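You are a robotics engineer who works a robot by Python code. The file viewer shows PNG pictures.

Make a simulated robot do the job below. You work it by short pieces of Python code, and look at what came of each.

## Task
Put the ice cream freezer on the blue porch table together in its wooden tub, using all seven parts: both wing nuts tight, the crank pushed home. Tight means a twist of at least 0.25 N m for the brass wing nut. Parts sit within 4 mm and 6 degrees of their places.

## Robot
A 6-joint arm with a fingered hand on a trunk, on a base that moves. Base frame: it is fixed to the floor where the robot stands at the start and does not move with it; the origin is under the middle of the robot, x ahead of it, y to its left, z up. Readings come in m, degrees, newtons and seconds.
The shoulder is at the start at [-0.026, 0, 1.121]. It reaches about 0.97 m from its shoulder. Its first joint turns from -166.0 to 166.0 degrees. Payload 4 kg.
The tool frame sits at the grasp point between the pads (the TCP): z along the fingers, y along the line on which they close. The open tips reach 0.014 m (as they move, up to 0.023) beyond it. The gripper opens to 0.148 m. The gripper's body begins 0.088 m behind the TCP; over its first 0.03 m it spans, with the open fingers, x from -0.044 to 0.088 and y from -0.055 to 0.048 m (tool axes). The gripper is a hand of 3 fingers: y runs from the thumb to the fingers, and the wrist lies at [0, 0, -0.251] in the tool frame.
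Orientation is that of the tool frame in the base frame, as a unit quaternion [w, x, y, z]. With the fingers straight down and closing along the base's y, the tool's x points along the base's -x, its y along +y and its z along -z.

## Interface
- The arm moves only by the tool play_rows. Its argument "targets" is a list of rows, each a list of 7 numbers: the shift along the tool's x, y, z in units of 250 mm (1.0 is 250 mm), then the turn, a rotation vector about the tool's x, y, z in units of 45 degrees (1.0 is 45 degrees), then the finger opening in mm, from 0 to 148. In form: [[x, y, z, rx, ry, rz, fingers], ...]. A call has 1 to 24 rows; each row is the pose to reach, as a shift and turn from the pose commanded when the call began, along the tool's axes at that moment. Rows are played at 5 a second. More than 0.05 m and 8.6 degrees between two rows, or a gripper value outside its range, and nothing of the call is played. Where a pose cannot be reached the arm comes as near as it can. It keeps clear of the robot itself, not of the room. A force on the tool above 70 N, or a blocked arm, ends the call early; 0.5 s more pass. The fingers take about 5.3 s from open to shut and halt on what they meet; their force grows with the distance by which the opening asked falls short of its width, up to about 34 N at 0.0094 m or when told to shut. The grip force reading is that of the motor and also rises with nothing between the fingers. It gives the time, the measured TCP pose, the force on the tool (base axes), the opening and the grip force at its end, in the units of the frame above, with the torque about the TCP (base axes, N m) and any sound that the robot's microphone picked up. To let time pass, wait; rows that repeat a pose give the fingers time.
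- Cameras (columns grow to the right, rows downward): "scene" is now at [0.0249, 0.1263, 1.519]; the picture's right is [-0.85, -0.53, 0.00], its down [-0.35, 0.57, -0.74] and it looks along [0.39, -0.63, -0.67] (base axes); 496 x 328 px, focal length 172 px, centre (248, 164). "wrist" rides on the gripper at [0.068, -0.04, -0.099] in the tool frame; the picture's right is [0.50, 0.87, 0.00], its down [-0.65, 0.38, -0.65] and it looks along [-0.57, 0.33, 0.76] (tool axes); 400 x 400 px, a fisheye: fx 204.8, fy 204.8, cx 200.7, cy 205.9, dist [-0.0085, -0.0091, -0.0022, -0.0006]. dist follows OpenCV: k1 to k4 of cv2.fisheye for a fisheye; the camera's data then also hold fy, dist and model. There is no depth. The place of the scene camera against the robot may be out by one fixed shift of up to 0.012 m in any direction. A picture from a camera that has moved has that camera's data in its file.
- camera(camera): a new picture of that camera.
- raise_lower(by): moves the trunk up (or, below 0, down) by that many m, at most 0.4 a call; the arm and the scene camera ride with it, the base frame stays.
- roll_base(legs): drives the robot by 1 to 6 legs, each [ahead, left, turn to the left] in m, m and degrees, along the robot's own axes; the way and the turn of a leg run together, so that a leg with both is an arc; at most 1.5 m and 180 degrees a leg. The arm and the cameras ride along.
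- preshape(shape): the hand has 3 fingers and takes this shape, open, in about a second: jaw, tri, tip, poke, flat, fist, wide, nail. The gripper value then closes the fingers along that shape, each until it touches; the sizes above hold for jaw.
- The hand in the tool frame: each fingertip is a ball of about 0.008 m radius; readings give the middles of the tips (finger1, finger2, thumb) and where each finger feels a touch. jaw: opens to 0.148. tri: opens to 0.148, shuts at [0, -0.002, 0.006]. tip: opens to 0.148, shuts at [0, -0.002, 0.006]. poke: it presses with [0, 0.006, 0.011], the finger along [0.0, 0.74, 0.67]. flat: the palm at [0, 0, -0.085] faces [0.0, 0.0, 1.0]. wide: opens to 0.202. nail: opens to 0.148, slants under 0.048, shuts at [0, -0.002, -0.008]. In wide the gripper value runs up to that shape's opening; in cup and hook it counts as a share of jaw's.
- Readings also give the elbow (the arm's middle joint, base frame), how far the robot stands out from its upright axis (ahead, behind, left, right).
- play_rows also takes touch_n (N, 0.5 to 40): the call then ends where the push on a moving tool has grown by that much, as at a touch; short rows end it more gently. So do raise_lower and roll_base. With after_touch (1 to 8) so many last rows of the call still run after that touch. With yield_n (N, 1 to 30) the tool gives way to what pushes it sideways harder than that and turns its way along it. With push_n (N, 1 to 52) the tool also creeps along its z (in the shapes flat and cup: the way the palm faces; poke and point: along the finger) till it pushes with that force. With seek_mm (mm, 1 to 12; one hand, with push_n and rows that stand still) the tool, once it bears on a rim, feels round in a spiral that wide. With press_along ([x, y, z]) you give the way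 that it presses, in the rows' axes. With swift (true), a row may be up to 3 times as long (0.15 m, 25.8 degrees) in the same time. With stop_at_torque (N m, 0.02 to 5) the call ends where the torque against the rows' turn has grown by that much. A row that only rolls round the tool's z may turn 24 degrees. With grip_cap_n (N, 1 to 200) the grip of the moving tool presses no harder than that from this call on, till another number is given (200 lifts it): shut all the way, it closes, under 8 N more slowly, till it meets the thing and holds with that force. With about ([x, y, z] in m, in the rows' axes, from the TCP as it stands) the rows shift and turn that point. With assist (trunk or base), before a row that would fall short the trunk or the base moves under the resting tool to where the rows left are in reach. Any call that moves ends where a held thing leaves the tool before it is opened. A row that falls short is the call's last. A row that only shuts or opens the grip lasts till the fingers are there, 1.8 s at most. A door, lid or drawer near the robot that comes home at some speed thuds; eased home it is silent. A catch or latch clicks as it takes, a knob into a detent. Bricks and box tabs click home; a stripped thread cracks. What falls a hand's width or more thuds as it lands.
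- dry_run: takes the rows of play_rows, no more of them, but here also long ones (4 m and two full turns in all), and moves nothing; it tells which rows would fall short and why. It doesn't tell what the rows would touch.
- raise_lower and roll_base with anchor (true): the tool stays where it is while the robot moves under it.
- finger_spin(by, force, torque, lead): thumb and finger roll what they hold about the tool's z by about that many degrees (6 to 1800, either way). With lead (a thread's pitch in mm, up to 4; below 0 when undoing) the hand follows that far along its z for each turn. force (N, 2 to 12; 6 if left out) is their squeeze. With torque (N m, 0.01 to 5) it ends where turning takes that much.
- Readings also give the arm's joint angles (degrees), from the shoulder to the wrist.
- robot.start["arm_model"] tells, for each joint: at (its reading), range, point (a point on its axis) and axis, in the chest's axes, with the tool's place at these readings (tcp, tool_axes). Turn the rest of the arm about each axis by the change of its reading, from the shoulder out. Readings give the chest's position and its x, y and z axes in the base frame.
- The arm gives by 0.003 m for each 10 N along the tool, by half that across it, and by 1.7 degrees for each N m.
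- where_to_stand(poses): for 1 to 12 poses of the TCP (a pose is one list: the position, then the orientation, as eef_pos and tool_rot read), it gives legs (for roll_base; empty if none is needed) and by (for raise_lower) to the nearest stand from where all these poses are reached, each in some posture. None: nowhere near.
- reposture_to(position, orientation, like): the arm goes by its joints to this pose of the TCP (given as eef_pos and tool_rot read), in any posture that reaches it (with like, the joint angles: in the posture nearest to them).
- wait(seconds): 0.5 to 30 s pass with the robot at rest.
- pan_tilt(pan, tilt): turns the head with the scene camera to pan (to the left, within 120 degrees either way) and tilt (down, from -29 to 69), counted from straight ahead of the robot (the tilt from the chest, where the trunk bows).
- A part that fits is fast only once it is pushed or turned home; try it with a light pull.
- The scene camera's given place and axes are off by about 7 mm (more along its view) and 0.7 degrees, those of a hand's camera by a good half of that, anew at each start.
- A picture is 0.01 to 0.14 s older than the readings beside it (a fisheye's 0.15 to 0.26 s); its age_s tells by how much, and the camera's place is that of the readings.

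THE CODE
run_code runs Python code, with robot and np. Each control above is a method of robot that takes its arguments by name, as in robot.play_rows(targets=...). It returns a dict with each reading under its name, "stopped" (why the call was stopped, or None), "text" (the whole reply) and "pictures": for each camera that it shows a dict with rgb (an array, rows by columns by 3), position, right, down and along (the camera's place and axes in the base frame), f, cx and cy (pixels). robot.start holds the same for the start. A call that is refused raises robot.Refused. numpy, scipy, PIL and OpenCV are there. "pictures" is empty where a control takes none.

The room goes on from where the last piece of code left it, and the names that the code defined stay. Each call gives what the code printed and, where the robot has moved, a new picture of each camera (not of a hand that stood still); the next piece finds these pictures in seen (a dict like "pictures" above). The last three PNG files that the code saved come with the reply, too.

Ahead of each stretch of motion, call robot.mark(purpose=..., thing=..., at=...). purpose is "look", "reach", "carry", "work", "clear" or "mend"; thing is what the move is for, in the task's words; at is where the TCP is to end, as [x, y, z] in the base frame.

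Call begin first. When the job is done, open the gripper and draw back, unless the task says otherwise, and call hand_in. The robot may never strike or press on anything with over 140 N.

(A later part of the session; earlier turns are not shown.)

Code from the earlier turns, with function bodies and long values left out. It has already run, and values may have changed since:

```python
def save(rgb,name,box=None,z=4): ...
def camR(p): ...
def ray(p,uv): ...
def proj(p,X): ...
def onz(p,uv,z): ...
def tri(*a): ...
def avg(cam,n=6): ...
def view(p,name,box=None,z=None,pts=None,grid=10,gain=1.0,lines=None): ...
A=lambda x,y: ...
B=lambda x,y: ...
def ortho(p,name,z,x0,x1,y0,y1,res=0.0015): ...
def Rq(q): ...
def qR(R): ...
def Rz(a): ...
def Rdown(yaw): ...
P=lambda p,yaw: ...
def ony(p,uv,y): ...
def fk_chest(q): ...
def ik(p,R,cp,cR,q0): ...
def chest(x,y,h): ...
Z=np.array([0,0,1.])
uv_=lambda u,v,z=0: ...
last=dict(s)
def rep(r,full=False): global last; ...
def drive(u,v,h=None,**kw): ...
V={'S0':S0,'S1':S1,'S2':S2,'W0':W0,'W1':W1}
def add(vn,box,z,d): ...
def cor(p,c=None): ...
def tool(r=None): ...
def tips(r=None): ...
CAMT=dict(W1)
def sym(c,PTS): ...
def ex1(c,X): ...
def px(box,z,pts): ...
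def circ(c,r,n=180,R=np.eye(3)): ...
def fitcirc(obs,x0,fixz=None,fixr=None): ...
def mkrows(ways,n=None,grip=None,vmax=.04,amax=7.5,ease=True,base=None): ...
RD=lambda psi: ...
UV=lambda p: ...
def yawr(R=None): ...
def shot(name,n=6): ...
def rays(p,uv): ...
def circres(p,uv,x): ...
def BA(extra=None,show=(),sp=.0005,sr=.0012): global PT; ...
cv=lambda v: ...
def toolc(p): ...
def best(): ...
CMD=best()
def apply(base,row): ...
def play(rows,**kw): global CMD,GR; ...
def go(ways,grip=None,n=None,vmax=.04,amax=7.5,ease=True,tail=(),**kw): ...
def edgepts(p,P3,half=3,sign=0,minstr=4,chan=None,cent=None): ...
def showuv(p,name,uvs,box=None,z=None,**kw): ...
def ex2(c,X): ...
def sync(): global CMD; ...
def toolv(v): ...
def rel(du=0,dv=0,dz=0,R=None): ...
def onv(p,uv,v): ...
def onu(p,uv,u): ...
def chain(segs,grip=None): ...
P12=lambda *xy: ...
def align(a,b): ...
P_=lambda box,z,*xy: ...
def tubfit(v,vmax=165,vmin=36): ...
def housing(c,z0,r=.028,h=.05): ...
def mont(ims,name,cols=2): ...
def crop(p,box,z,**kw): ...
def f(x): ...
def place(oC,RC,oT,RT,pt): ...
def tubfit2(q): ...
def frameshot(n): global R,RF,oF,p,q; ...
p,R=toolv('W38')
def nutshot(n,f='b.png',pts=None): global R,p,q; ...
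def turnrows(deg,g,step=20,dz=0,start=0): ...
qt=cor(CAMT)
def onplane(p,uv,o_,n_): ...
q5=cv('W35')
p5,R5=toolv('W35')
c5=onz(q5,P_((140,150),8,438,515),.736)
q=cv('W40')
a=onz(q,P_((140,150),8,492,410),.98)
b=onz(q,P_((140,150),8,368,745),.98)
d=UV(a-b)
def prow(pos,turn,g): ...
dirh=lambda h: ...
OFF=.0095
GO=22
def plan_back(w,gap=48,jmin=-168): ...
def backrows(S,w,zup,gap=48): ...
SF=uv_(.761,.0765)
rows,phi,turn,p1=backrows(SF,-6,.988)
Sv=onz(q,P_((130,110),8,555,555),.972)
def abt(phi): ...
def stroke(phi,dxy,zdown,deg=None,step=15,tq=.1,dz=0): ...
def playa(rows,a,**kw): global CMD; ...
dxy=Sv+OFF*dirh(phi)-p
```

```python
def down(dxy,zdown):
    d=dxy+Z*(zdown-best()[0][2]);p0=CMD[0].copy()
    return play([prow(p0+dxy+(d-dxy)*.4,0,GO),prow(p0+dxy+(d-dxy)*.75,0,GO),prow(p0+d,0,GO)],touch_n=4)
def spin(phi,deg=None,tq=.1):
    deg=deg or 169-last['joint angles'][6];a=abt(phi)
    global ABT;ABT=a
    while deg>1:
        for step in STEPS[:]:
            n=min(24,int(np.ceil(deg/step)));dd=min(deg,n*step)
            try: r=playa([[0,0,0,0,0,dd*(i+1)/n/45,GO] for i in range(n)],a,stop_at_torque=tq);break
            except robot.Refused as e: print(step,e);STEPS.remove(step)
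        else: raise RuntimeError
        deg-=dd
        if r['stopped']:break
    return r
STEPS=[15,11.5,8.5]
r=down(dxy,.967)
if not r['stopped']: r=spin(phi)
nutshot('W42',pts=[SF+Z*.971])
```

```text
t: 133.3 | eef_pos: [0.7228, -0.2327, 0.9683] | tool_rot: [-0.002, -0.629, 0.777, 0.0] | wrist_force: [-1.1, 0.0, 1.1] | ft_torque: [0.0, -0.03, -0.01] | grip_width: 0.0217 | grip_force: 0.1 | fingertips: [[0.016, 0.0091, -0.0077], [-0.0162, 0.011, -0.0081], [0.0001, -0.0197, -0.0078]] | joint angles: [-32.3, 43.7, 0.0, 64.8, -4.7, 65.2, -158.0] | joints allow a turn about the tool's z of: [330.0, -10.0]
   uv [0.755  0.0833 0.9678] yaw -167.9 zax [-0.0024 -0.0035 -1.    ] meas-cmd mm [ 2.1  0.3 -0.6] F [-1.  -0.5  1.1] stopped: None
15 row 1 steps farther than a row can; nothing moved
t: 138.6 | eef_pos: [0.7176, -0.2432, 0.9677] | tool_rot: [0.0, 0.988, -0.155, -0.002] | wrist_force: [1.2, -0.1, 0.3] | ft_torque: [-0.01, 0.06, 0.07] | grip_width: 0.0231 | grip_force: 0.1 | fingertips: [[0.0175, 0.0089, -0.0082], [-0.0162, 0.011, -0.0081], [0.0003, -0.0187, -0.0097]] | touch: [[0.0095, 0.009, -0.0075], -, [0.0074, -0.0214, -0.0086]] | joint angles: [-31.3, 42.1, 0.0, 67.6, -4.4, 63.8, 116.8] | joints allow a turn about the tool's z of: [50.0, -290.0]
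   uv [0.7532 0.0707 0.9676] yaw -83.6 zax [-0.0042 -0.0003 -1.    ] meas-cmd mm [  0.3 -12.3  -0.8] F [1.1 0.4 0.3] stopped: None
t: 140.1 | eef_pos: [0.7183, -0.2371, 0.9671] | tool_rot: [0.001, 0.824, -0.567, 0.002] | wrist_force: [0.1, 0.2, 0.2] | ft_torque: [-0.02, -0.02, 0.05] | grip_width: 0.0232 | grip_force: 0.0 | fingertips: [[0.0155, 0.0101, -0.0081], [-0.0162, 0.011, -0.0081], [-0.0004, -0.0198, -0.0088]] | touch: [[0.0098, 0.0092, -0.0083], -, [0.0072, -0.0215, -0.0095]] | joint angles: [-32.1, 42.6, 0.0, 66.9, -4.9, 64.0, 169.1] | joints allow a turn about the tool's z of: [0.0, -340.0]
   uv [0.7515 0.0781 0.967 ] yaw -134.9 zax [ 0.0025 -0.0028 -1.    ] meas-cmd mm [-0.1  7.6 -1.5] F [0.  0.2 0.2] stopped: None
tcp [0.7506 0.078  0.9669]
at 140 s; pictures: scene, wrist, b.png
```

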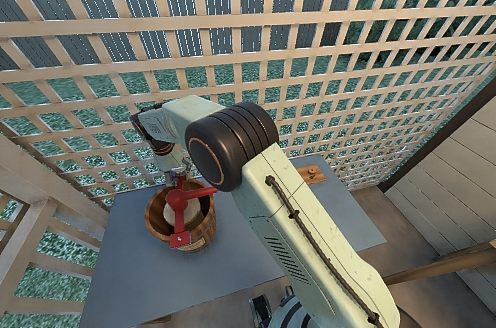

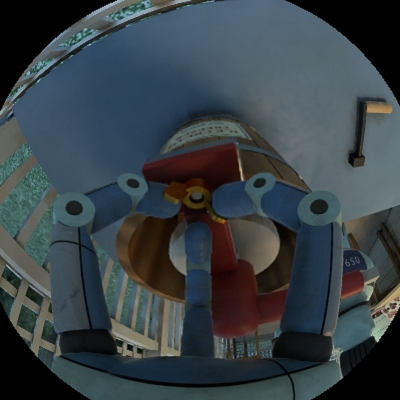

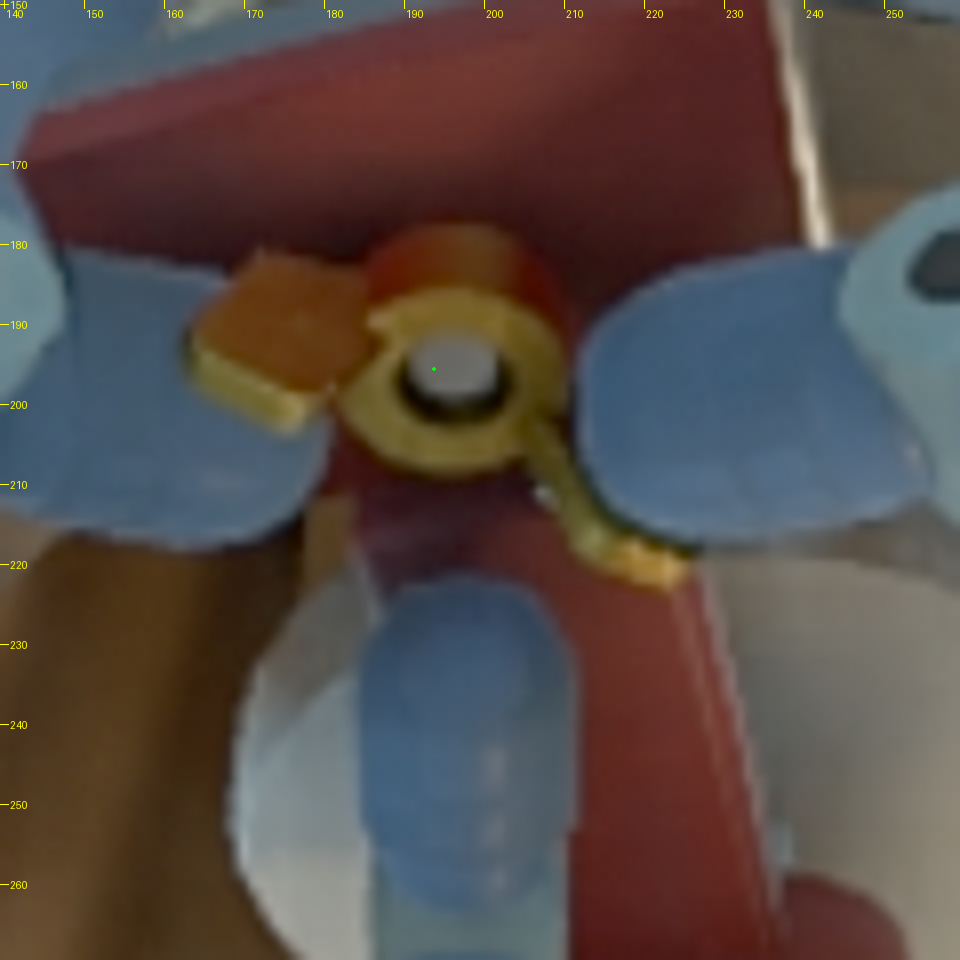

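```python
a=onz(q,P_((140,150),8,245,392),.9795);b=onz(q,P_((140,150),8,625,555),.9795);d=UV(a-b);w=np.degrees(np.arctan2(d[1],d[0]));print('w',w,UV(onz(q,P_((140,150),8,455,367),.9686)))
def wingnow(theta=31):
    R_=best()[1];d=UV(R_@np.array(ABT));return np.degrees(np.arctan2(d[1],d[0]))+90-theta
print(wingnow())
def cycle(S,zup,zdown,tq=.1,gap=48):
    global phi
    w=wingnow();sync();rows,phi,turn,p1=backrows(S,w,zup,gap);play(rows)
    dxy=p1-best()[0];dxy[2]=0
    r=down(dxy*.8,zdown)
    if r['stopped']: print('touched on the way down');return r
    return spin(phi,min(288,169-last['joint angles'][6]),tq)
STEPS=[12,11.5,8.5]
SF=uv_(.7607,.0765)
r=cycle(SF,.986,.9662)
nutshot('W43',pts=[SF+Z*.9686])
```

```text
w 44.25596046847182 [0.7589 0.0756 0.9686]
43.93306821230516
t: 143.8 | eef_pos: [0.7346, -0.2439, 0.9851] | tool_rot: [-0.002, -0.559, 0.829, 0.001] | wrist_force: [-0.3, 0.5, 0.0] | ft_torque: [0.0, -0.01, -0.01] | grip_width: 0.0224 | grip_force: 0.1 | fingertips: [[0.0177, 0.0102, -0.0075], [-0.0162, 0.011, -0.0081], [0.0009, -0.0185, -0.0084]] | joint angles: [-31.2, 44.6, 0.0, 59.7, -4.3, 69.4, -149.6] | joints allow a turn about the tool's z of: [320.0, -20.0]
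   uv [0.77   0.0787 0.9853] yaw -177.8 zax [-0.0039 -0.0024 -1.    ] meas-cmd mm [-0.2  1.8 -0.7] F [-0.5  0.3  0. ] stopped: None
t: 145.0 | eef_pos: [0.736, -0.247, 0.9668] | tool_rot: [-0.001, -0.557, 0.831, 0.002] | wrist_force: [0.3, 0.9, -0.6] | ft_torque: [0.0, -0.01, 0.01] | grip_width: 0.0224 | grip_force: 0.0 | fingertips: [[0.0177, 0.0102, -0.0075], [-0.0162, 0.011, -0.0081], [0.0009, -0.0185, -0.0084]] | joint angles: [-30.9, 45.4, 0.0, 61.2, -4.3, 66.9, -149.4] | joints allow a turn about the tool's z of: [320.0, -20.0]
   uv [0.7711 0.0764 0.9667] yaw -178.1 zax [-0.0055 -0.0003 -1.    ] meas-cmd mm [ 0.8  1.  -0.2] F [-0.1  0.9 -0.6] stopped: None
t: 150.2 | eef_pos: [0.7334, -0.2355, 0.9678] | tool_rot: [0.001, 0.939, -0.343, -0.001] | wrist_force: [-1.0, 0.0, 0.5] | ft_torque: [0.04, -0.01, 0.02] | grip_width: 0.0218 | grip_force: 0.1 | fingertips: [[0.0162, 0.0093, -0.0084], [-0.0171, 0.0088, -0.0087], [0.0009, -0.0185, -0.0084]] | touch: [[0.0151, 0.016, -0.009], [-0.0129, 0.0034, -0.0079], -] | joint angles: [-32.0, 45.2, 0.0, 61.7, -4.5, 66.6, 139.7] | joints allow a turn about the tool's z of: [30.0, -310.0]
   uv [0.7645 0.0853 0.9676] yaw -106.0 zax [-0.0016 -0.0021 -1.    ] meas-cmd mm [-5.8 10.   0.7] F [-0.9 -0.4  0.5] stopped: None
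tcp [0.7636 0.0848 0.9674]
at 150 s; pictures: scene, wrist, b.png
```

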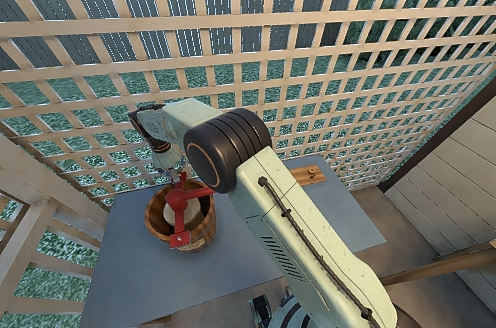

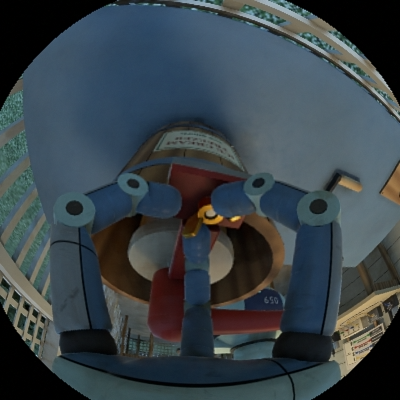

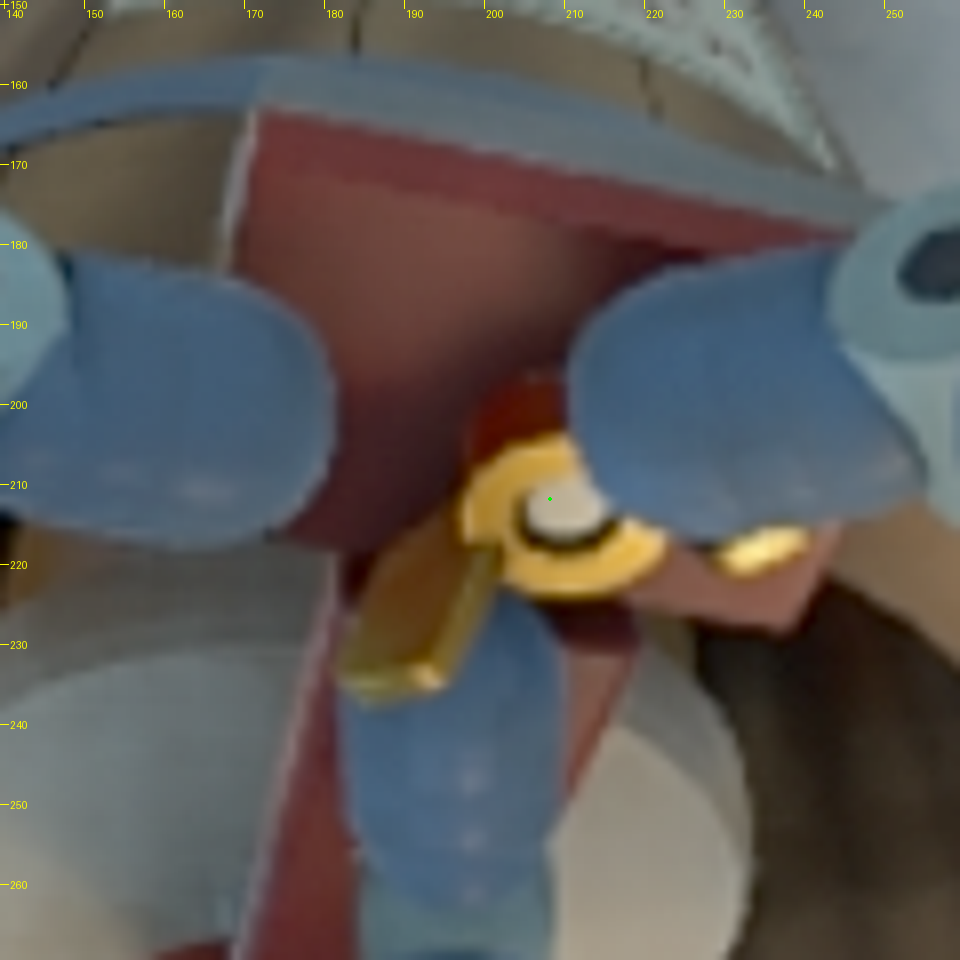

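```python
SF=uv_(.7605,.0762)
r=cycle(SF,.985,.9657)
nutshot('W44',pts=[SF+Z*.9686])
```

```text
t: 153.3 | eef_pos: [0.7282, -0.233, 0.984] | tool_rot: [-0.001, -0.318, 0.948, 0.001] | wrist_force: [0.4, 0.4, 0.1] | ft_torque: [0.05, 0.04, 0.01] | grip_width: 0.0218 | grip_force: 0.0 | fingertips: [[0.0162, 0.0093, -0.0084], [-0.0171, 0.0088, -0.0087], [0.0009, -0.0185, -0.0084]] | joint angles: [-32.3, 43.5, 0.0, 62.1, -4.5, 67.9, -117.3] | joints allow a turn about the tool's z of: [290.0, -50.0]
   uv [0.76   0.0865 0.9848] yaw 151.3 zax [-0.002  -0.0001 -1.    ] meas-cmd mm [-0.3  0.8 -0.2] F [0.2 0.5 0.1] stopped: None
t: 154.4 | eef_pos: [0.7283, -0.233, 0.9644] | tool_rot: [-0.002, -0.318, 0.948, 0.001] | wrist_force: [0.9, -0.5, 1.6] | ft_torque: [-0.01, 0.03, 0.01] | grip_width: 0.022 | grip_force: 0.1 | fingertips: [[0.0162, 0.0093, -0.0084], [-0.0171, 0.0088, -0.0087], [0.0009, -0.0185, -0.0084]] | touch: [[0.0159, 0.0085, -0.0012], -, -] | joint angles: [-32.1, 44.7, 0.0, 63.0, -4.5, 65.9, -117.3] | joints allow a turn about the tool's z of: [290.0, -50.0]
   uv [0.7596 0.086  0.9646] yaw 151.3 zax [-0.0045 -0.0011 -1.    ] meas-cmd mm [-1.   1.  -1.2] F [ 1.  -0.1  1.6] stopped: None
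t: 159.4 | eef_pos: [0.7153, -0.243, 0.9652] | tool_rot: [0.004, 0.946, -0.323, -0.002] | wrist_force: [-1.0, -4.1, 0.4] | ft_torque: [-0.01, -0.02, 0.12] | grip_width: 0.022 | grip_force: 0.0 | fingertips: [[0.0136, 0.0094, -0.0092], [-0.0131, 0.0156, -0.0078], [0.0001, -0.0197, -0.007]] | touch: [-, [-0.0122, 0.0093, -0.0003], [0.0049, -0.0156, -0.0013]] | joint angles: [-31.5, 42.1, 0.0, 68.0, -4.9, 63.7, 137.1] | joints allow a turn about the tool's z of: [30.0, -310.0] | stopped in row 23: the torque grew by the amount asked; the commanded pose is now the measured one
   uv [0.7511 0.0703 0.9655] yaw -103.5 zax [-0.0036 -0.0078 -1.    ] meas-cmd mm [0. 0. 0.] F [ 0.8 -4.1  0.4] stopped: stopped in row 23: the torque grew by the amount asked; the commanded pose is now the measured one
tcp [0.7502 0.069  0.9658]
at 159 s; pictures: scene, wrist, b.png
```

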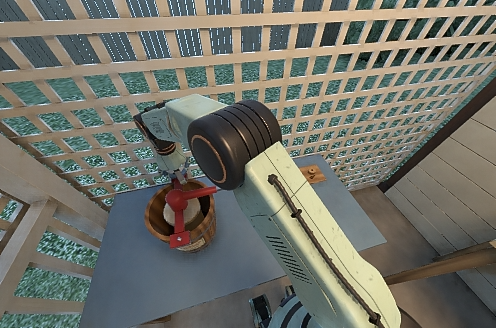

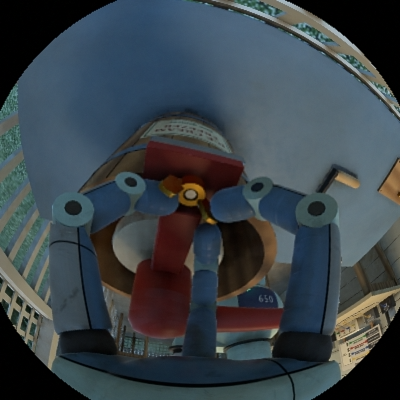

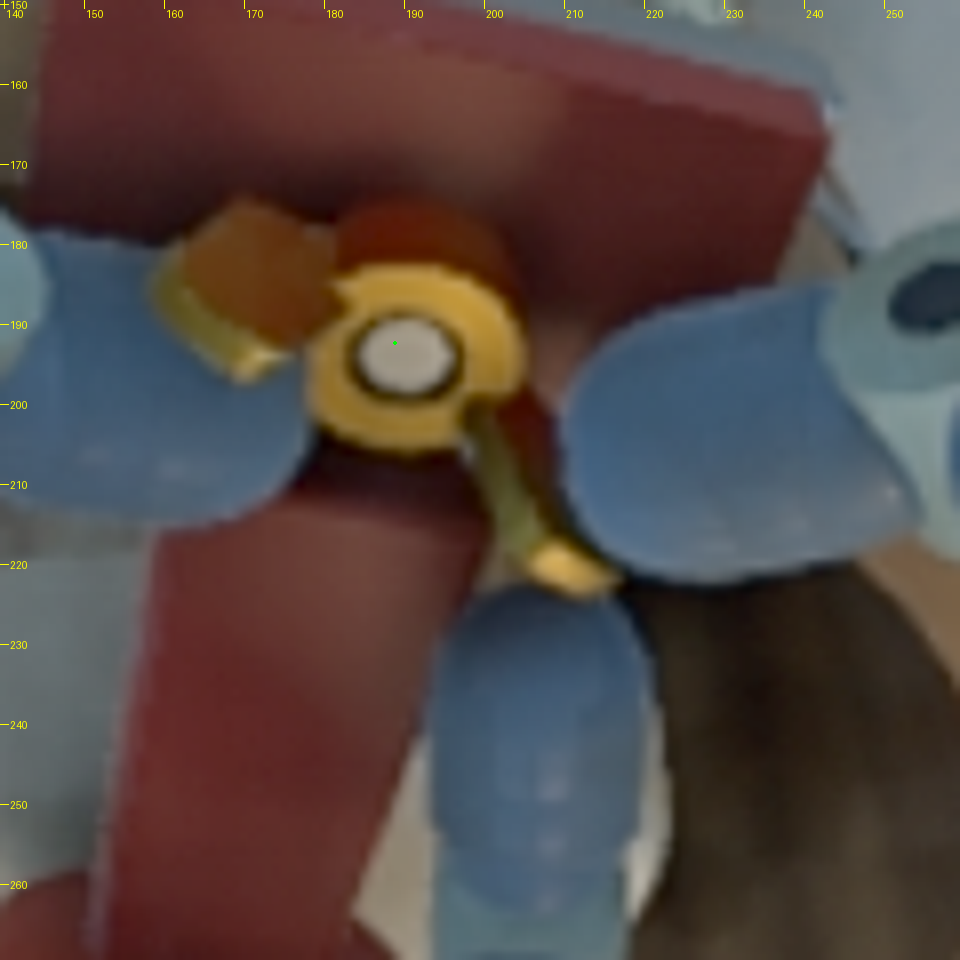

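```python
a=onz(q,P_((140,150),8,205,335),.978);b=onz(q,P_((140,150),8,570,570),.978);d=UV(a-b);w=np.degrees(np.arctan2(d[1],d[0]));print('w',w,wingnow(),UV(onz(q,P_((140,150),8,405,355),.9686)))
sync();rows,phi,turn,p1=backrows(SF,w,.985,50);print(phi,turn);play(rows)
dxy=p1-best()[0];dxy[2]=0
r=down(dxy*.8,.9678)
nutshot('W45',pts=[SF+Z*.9686])
```

```text
w 64.22584053138475 75.27422790649196 [0.7596 0.0752 0.9686]
204.22584053138473 -247.75084329947742
t: 162.7 | eef_pos: [0.7171, -0.2391, 0.9844] | tool_rot: [-0.004, -0.261, 0.965, -0.003] | wrist_force: [-0.6, 0.4, 0.2] | ft_torque: [-0.04, -0.04, 0.06] | grip_width: 0.022 | grip_force: 0.0 | fingertips: [[0.015, 0.0102, -0.0082], [-0.0156, 0.0093, -0.007], [-0.0001, -0.0183, -0.0079]] | joint angles: [-31.8, 41.3, 0.0, 66.2, -4.9, 66.3, -110.7] | joints allow a turn about the tool's z of: [280.0, -60.0]
   uv [0.7521 0.0746 0.985 ] yaw 144.4 zax [-0.0025 -0.0086 -1.    ] meas-cmd mm [0.3 2.3 0. ] F [-0.7  0.1  0.2] stopped: None
t: 163.8 | eef_pos: [0.7151, -0.2415, 0.9675] | tool_rot: [-0.005, -0.261, 0.965, -0.003] | wrist_force: [0.3, 0.4, 0.3] | ft_torque: [-0.03, 0.0, 0.0] | grip_width: 0.022 | grip_force: 0.0 | fingertips: [[0.015, 0.0102, -0.0082], [-0.0156, 0.0093, -0.007], [-0.0001, -0.0183, -0.0079]] | joint angles: [-31.6, 42.0, 0.0, 67.8, -4.9, 64.0, -110.8] | joints allow a turn about the tool's z of: [280.0, -60.0]
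   uv [0.7516 0.072  0.9675] yaw 144.4 zax [-0.0036 -0.0096 -0.9999] meas-cmd mm [-0.   1.6 -0.3] F [0.1 0.5 0.3] stopped: None
tcp [0.7519 0.0712 0.9674]
at 164 s; pictures: scene, wrist, b.png
```

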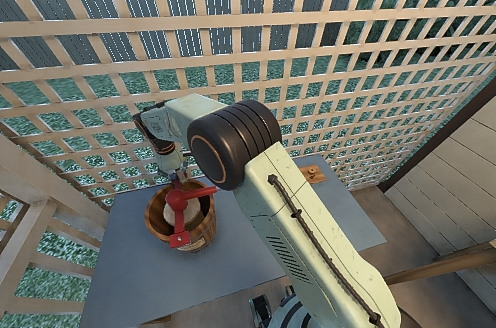

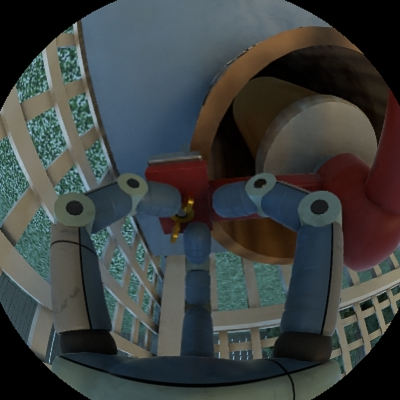

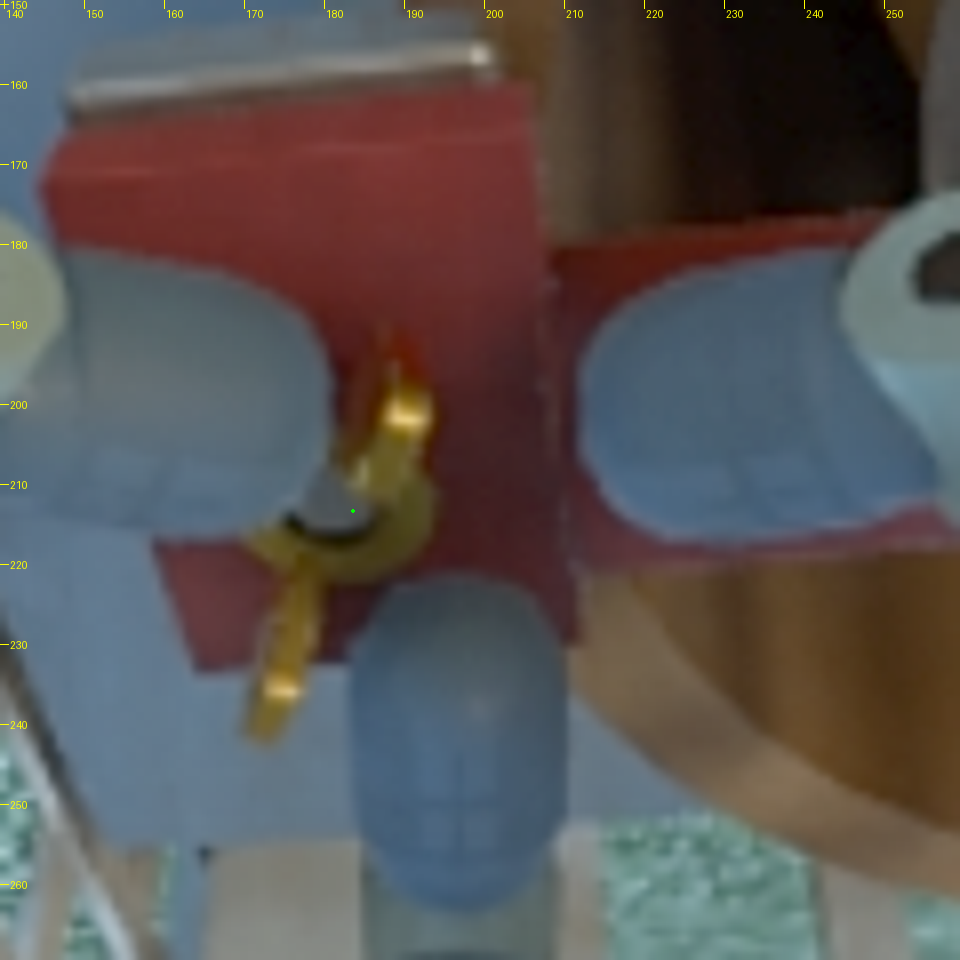

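```python
def tq_stud(S,r=None):
    r=r or last;d=np.array(r['eef_pos'])-S;F=np.array(r.get('mean force',r['wrist_force']));return round(float(r['ft_torque'][2]+d[0]*F[1]-d[1]*F[0]),3)
r=spin(phi,tq=.12);print('torque about the stud',tq_stud(SF))
nutshot('W46',pts=[SF+Z*.9686])
```

```text
t: 169.1 | eef_pos: [0.724, -0.251, 0.9663] | tool_rot: [0.002, 0.821, -0.571, -0.001] | wrist_force: [0.3, 1.4, -0.3] | ft_torque: [0.01, 0.0, 0.01] | grip_width: 0.0223 | grip_force: 0.2 | fingertips: [[0.015, 0.0102, -0.0082], [-0.0171, 0.0084, -0.007], [-0.0008, -0.0204, -0.0083]] | touch: [-, [-0.0225, 0.0042, -0.0077], [0.004, -0.0142, -0.0047]] | joint angles: [-30.5, 43.3, 0.0, 65.3, -4.3, 65.0, 167.8] | joints allow a turn about the tool's z of: [0.0, -340.0]
   uv [0.7629 0.0671 0.967 ] yaw -135.5 zax [-0.0043 -0.0027 -1.    ] meas-cmd mm [11.2 -3.4 -0.7] F [-0.3  1.4 -0.3] stopped: None
torque about the stud 0.011
tcp [0.7625 0.0663 0.9677]
at 169 s; pictures: scene, wrist, b.png
```

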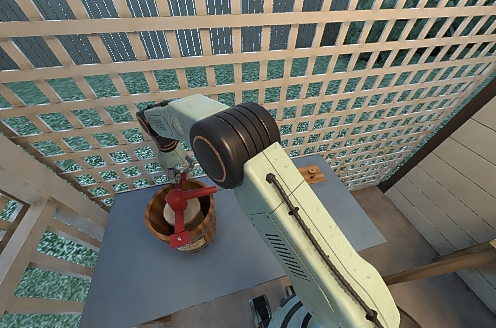

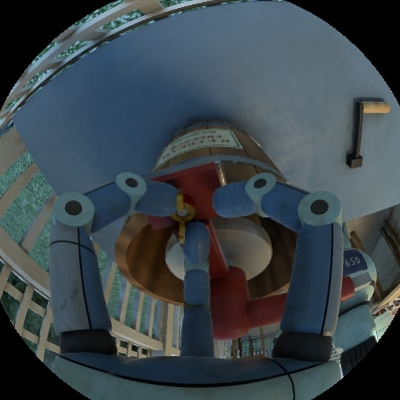

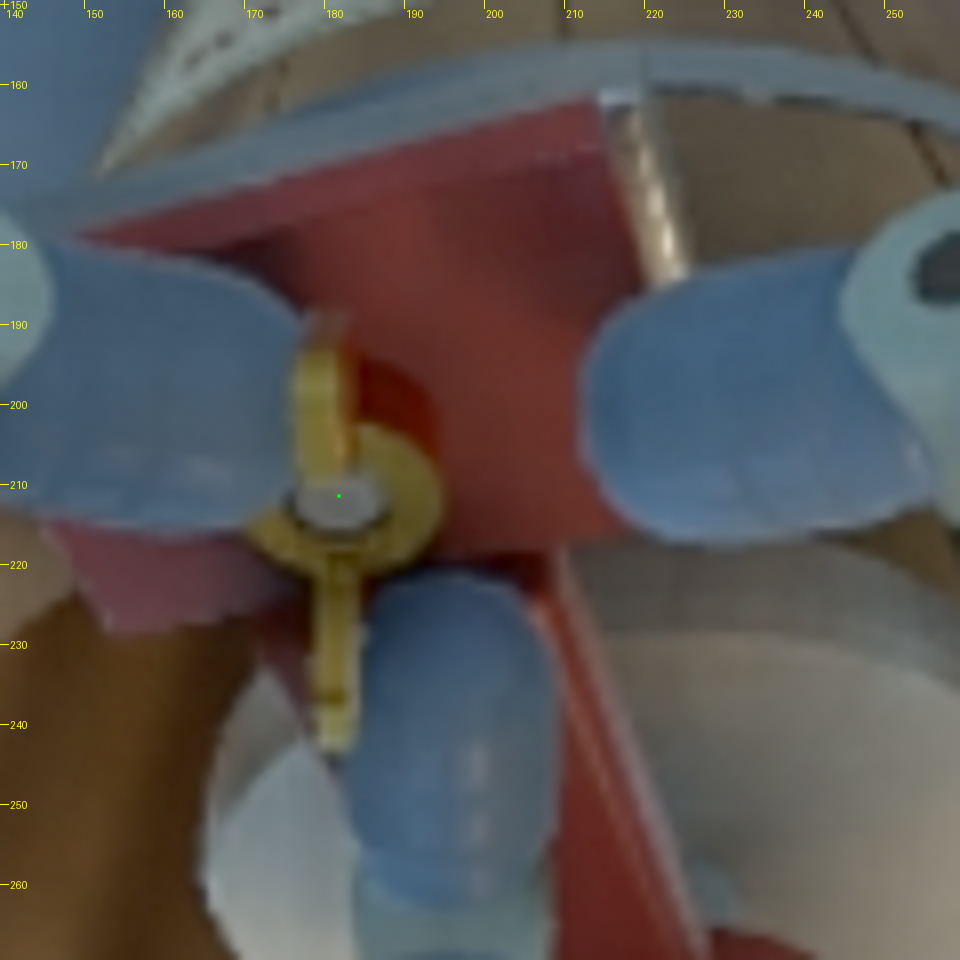

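```python
r=cycle(SF,.9845,.9675,tq=.12);print('torque about the stud',tq_stud(SF))
nutshot('W47',pts=[SF+Z*.9686])
```

```text
t: 172.7 | eef_pos: [0.724, -0.2335, 0.9852] | tool_rot: [-0.003, -0.554, 0.832, -0.001] | wrist_force: [-0.4, -0.1, 0.0] | ft_torque: [0.02, -0.02, -0.02] | grip_width: 0.0222 | grip_force: 0.1 | fingertips: [[0.015, 0.0102, -0.0082], [-0.0168, 0.0095, -0.0081], [0.0002, -0.0194, -0.0082]] | joint angles: [-32.4, 42.7, 0.0, 63.5, -4.8, 67.4, -147.3] | joints allow a turn about the tool's z of: [320.0, -20.0]
   uv [0.7552 0.0838 0.9843] yaw -178.5 zax [-0.0016 -0.0061 -1.    ] meas-cmd mm [-0.3 -0.5 -0.2] F [-0.3 -0.3  0. ] stopped: None
t: 173.8 | eef_pos: [0.7244, -0.2317, 0.9685] | tool_rot: [-0.003, -0.552, 0.834, -0.001] | wrist_force: [-1.0, 0.4, -0.4] | ft_torque: [0.0, 0.01, -0.01] | grip_width: 0.0222 | grip_force: 0.2 | fingertips: [[0.015, 0.0102, -0.0082], [-0.0168, 0.0095, -0.0081], [0.0002, -0.0194, -0.0082]] | joint angles: [-32.4, 43.7, 0.0, 64.6, -4.8, 65.4, -146.9] | joints allow a turn about the tool's z of: [320.0, -20.0]
   uv [0.7552 0.0851 0.9684] yaw -178.8 zax [-0.0012 -0.0051 -1.    ] meas-cmd mm [-0.7  0.4  0.8] F [-1.1 -0.  -0.4] stopped: None
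t: 179.4 | eef_pos: [0.7166, -0.2412, 0.9692] | tool_rot: [0.002, 0.941, -0.339, -0.001] | wrist_force: [1.9, -0.8, 0.4] | ft_torque: [-0.02, -0.02, 0.15] | grip_width: 0.0229 | grip_force: 0.1 | fingertips: [[0.0179, 0.0095, -0.0073], [-0.0168, 0.0095, -0.0081], [0.0, -0.0191, -0.0089]] | touch: [[0.0117, 0.0109, -0.0021], -, [0.0059, -0.0218, -0.0093]] | joint angles: [-31.7, 42.1, 0.0, 67.4, -4.7, 64.2, 139.0] | joints allow a turn about the tool's z of: [30.0, -310.0] | stopped in row 24: the torque grew by the amount asked; the commanded pose is now the measured one
   uv [0.7513 0.0728 0.9692] yaw -105.4 zax [-0.0033 -0.004  -1.    ] meas-cmd mm [0. 0. 0.] F [2.1 0.  0.4] stopped: stopped in row 24: the torque grew by the amount asked; the commanded pose is now the measured one
torque about the stud 0.155
tcp [0.7502 0.0719 0.9693]
at 179 s; pictures: scene, wrist, b.png
```

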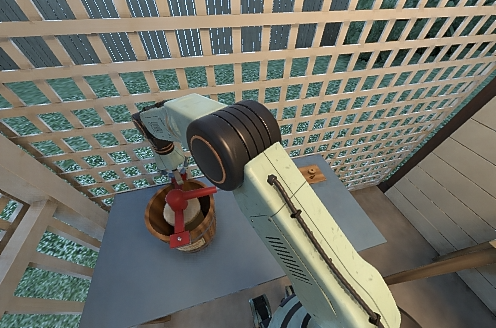

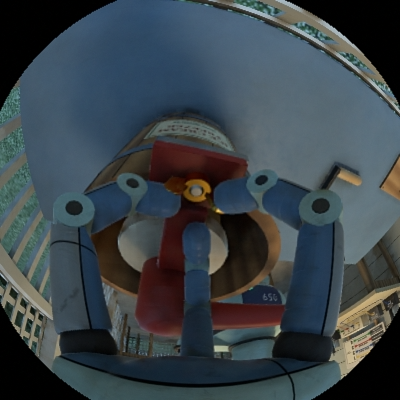

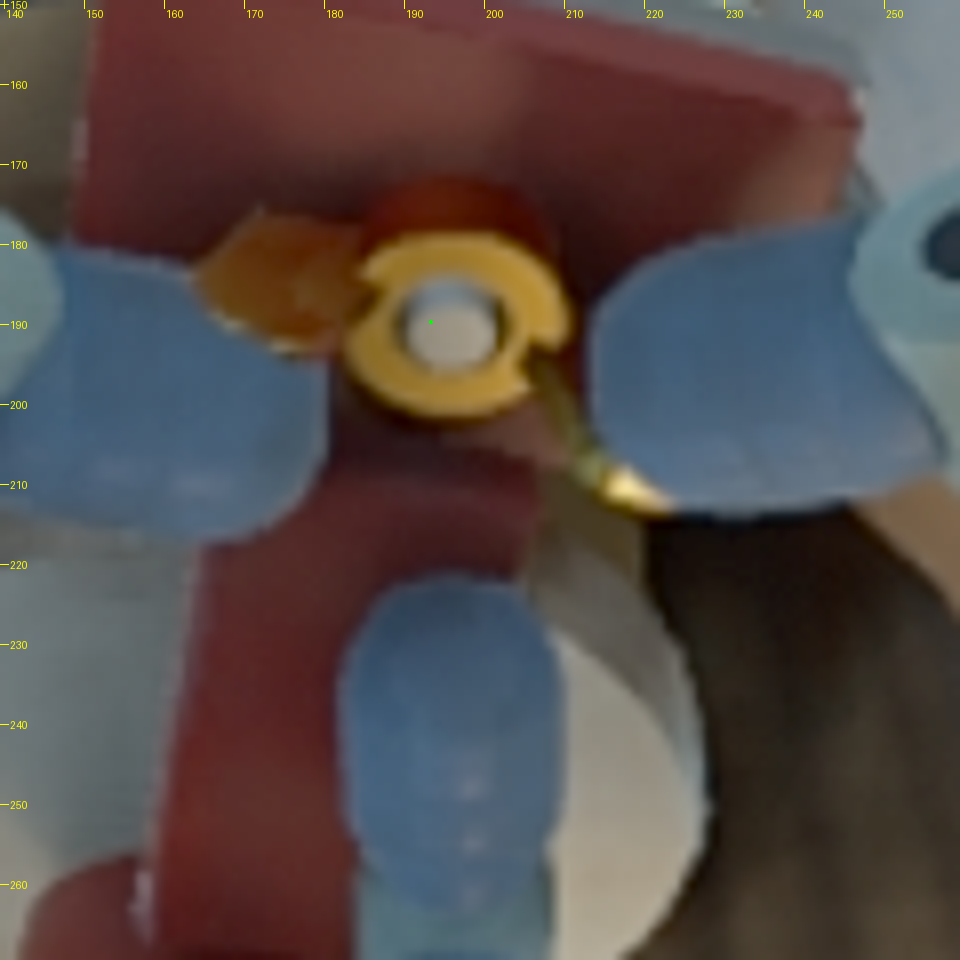

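```python
def tighten(deg,tq,dz=0,step=2.5):
    n=int(np.ceil(deg/step));r=playa([[0,0,dz/.25*min(1,(i+1)/2),0,0,deg*(i+1)/n/45,GO] for i in range(n)],ABT,stop_at_torque=tq);return r
def wingang(a,b,z=.977):
    a=onz(q,P_((140,150),8,*a),z);b=onz(q,P_((140,150),8,*b),z);d=UV(a-b);return np.degrees(np.arctan2(d[1],d[0]))
print(wingang((255,335),(620,490)))
r=tighten(28,.22,dz=.0017);print('torque about the stud',tq_stud(SF))
nutshot('W48',pts=[SF+Z*.9686])
```

```text
74.76023504779404
t: 182.9 | eef_pos: [0.7182, -0.2394, 0.9689] | tool_rot: [0.004, 0.879, -0.477, 0.001] | wrist_force: [1.2, -0.7, 0.0] | ft_torque: [-0.05, -0.06, 0.32] | grip_width: 0.022 | grip_force: 0.0 | fingertips: [[0.0169, 0.0107, -0.0084], [-0.0168, 0.0095, -0.0081], [-0.0004, -0.0186, -0.0074]] | touch: [[0.0105, 0.0106, -0.0021], -, [0.0057, -0.0224, -0.0089]] | joint angles: [-32.0, 42.4, 0.0, 67.0, -5.2, 64.1, 157.0] | joints allow a turn about the tool's z of: [10.0, -330.0] | stopped in row 9: the torque grew by the amount asked; the commanded pose is now the measured one
   uv [0.7521 0.0757 0.9686] yaw -122.8 zax [ 0.0024 -0.0089 -1.    ] meas-cmd mm [0. 0. 0.] F [ 1.4 -0.1  0. ] stopped: stopped in row 9: the torque grew by the amount asked; the commanded pose is now the measured one
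torque about the stud 0.321
tcp [0.751  0.0754 0.9683]
at 183 s; pictures: scene, wrist, b.png
```

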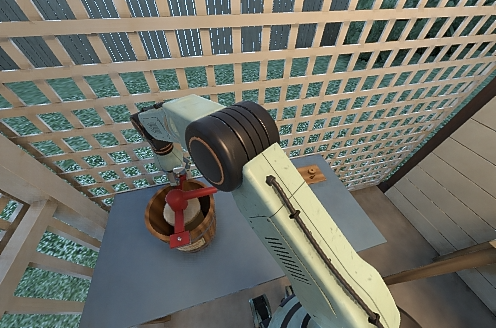

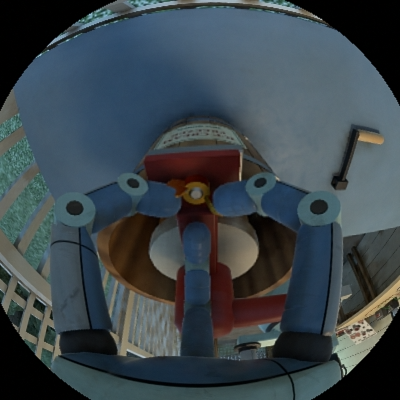

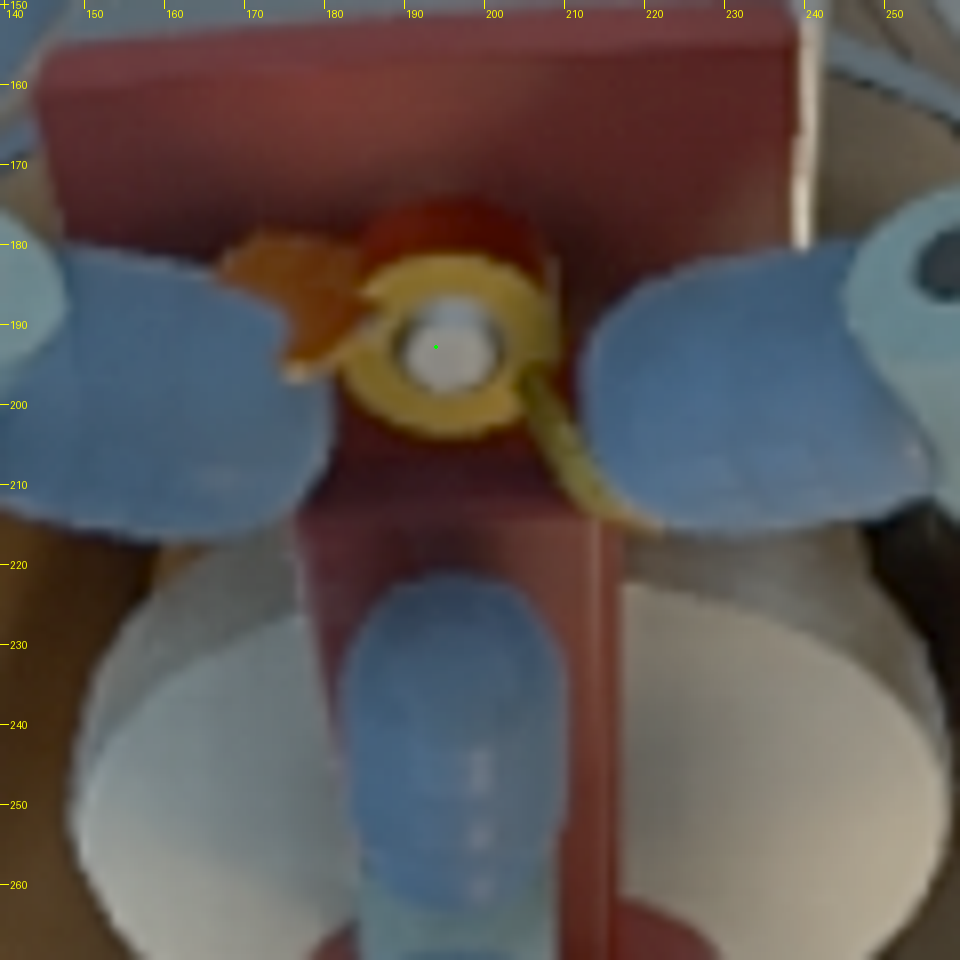

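```python
r=tighten(6,.14,step=1.5);print('torque about the stud',tq_stud(SF))
nutshot('W49',pts=[SF+Z*.9686])
```

```text
t: 184.6 | eef_pos: [0.7186, -0.2375, 0.9686] | tool_rot: [0.005, 0.853, -0.522, 0.002] | wrist_force: [3.1, -1.7, 1.2] | ft_torque: [-0.02, -0.09, 0.45] | grip_width: 0.022 | grip_force: 0.1 | fingertips: [[0.0169, 0.0107, -0.0084], [-0.0168, 0.0095, -0.0081], [-0.0004, -0.0186, -0.0074]] | touch: [[0.0111, 0.0113, -0.0019], -, [0.0048, -0.0223, -0.0089]] | joint angles: [-32.1, 42.4, 0.0, 66.9, -5.2, 64.2, 163.0] | joints allow a turn about the tool's z of: [0.0, -330.0]
   uv [0.7524 0.0776 0.9689] yaw -128.7 zax [ 0.0034 -0.0104 -0.9999] meas-cmd mm [0.3 1.9 0.3] F [ 3.5 -0.3  1.2] stopped: None
torque about the stud 0.446
tcp [0.752  0.0773 0.9691]
at 185 s; pictures: scene, wrist, b.png
```

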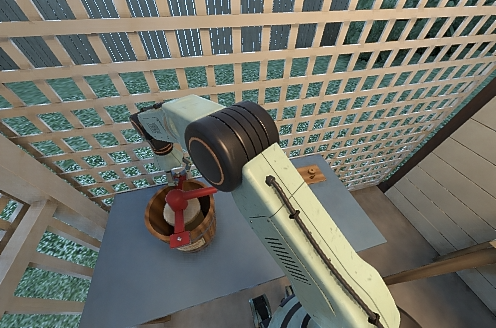

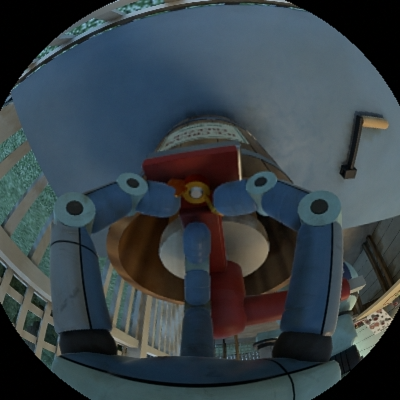

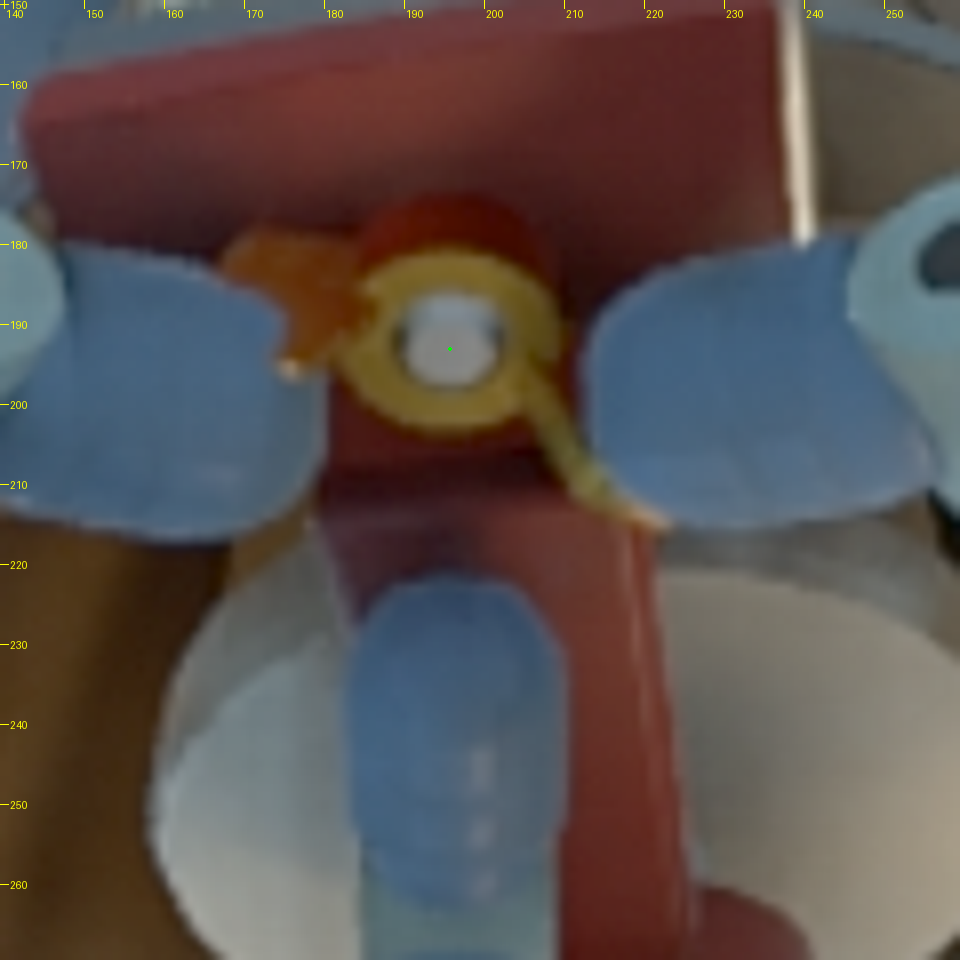

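```python
robot.mark(purpose='clear',thing='wing nut',at=list(uv_(.752,.076,1.0)))
r=playa([[0,0,0,0,0,-6/45,GO],[0,0,-.002/.25,0,0,-13/45,GO],[0,0,-.014/.25,0,0,-18/45,GO],[0,0,-.032/.25,0,0,-22/45,GO]],ABT)
shot('W50');view(cv('W50'),'b.png',(130,110,270,250),z=6,gain=1.5)
CC,e=tri((cv('W28'),P_((30,0),4,238,444)),(cv('W36'),(40.5,162.5)),(cv('W29'),(55.5,136)),(cv('W12'),P_((0,40),8,214,987)));print(UV(CC),e)
x,e=fitcirc([(cv('W28'),px((30,0),4,[(149,440),(339,445),(240,337),(248,546),(175,512),(310,372)]))],[CC[0],CC[1],CC[2],.018],fixz=CC[2]);print(UV(x[:3]),x[3],e)
d=UV(x[:3]-onz(cv('W28'),P_((30,0),4,418,277),.7353));print(d,np.hypot(*d[:2]),np.degrees(np.arctan2(d[1],d[0])))
```

```text
t: 186.1 | eef_pos: [0.7166, -0.2412, 1.0013] | tool_rot: [0.003, 0.934, -0.358, 0.0] | wrist_force: [0.0, -0.4, 0.9] | ft_torque: [0.03, 0.0, 0.0] | grip_width: 0.0219 | grip_force: 0.0 | fingertips: [[0.0154, 0.0087, -0.0088], [-0.0168, 0.0095, -0.0081], [-0.0001, -0.0186, -0.0087]] | joint angles: [-31.9, 40.1, 0.0, 65.7, -4.8, 67.7, 141.3] | joints allow a turn about the tool's z of: [30.0, -310.0]
   uv [0.7511 0.073  1.001 ] yaw -107.7 zax [-0.0006 -0.0055 -1.    ] meas-cmd mm [-1.1 -4.   0.4] F [ 0.2 -0.4  0.9] stopped: None
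[ 0.8008 -0.5937  0.748 ] [0.0002, 0.0014, 0.0012, 0.0024]
[ 0.8009 -0.5938  0.748 ] 0.019916062096032156 0.2
[ 0.037  -0.0169  0.0127] 0.040682237961052345 -24.612305759545663
at 186 s; pictures: scene, wrist, b.png
```

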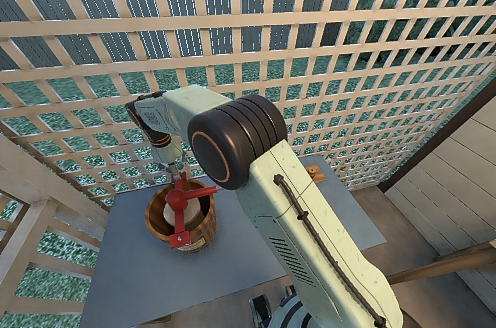

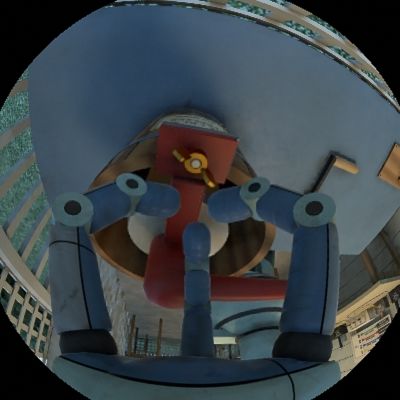

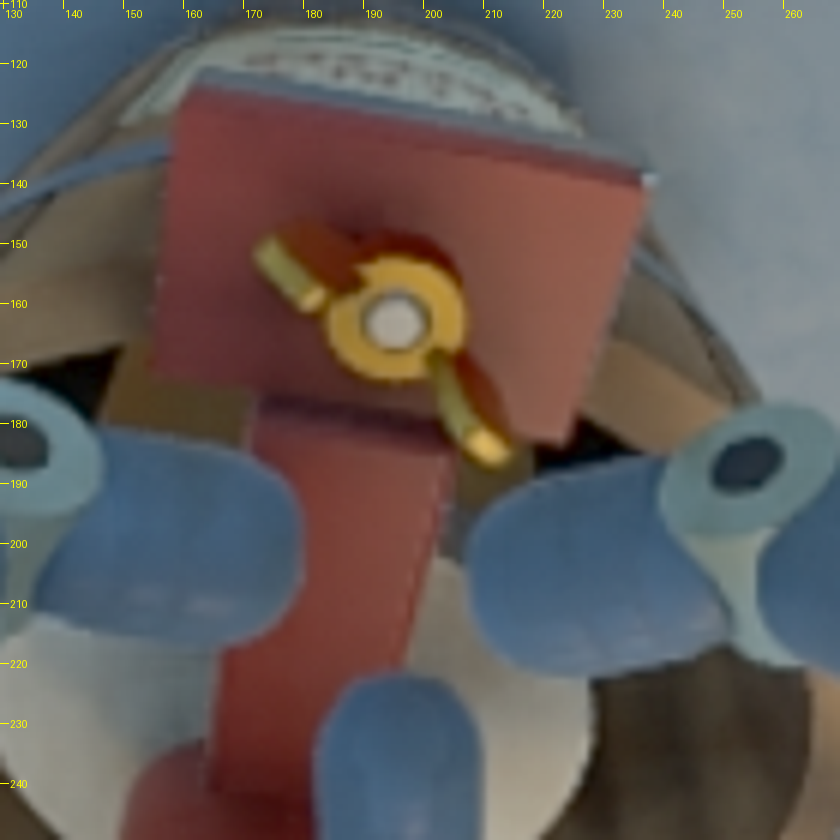

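```python
robot.mark(purpose='reach',thing='second wing nut',at=list(uv_(.760,-.574,.7285)))
sync()
go([(uv_(.76,-.12,1.005),RD(-123)),(uv_(.761,-.42,.92),RD(-148)),(uv_(.76,-.565,.83),RD(-162)),(uv_(.760,-.5738,.765),RD(-162))],grip=36)
shot('W51');q=cv('W51');p,R=toolv('W51');view(q,'a.png',(100,90,280,270),z=6,gain=1.3,pts=[PT['n2'],CC])
```

```text
t: 190.7 | eef_pos: [0.4609, -0.8342, 0.7678] | tool_rot: [0.001, -0.669, 0.743, -0.002] | wrist_force: [0.4, 0.3, 0.3] | ft_torque: [0.02, -0.02, 0.02] | grip_width: 0.0357 | grip_force: 0.0 | fingertips: [[0.0216, 0.0133, -0.0077], [-0.0226, 0.0133, -0.0074], [0.0001, -0.0257, -0.0088]] | joint angles: [29.9, 61.0, 0.0, 65.4, 5.5, 46.7, 128.5] | joints allow a turn about the tool's z of: [40.0, -300.0]
   uv [ 0.7619 -0.5715  0.7674] yaw -161.8 zax [ 0.0044 -0.0006 -1.    ] meas-cmd mm [1.9 2.3 2.4] F [0.2 0.4 0.3] stopped: None
at 191 s; pictures: scene, wrist, a.png
```

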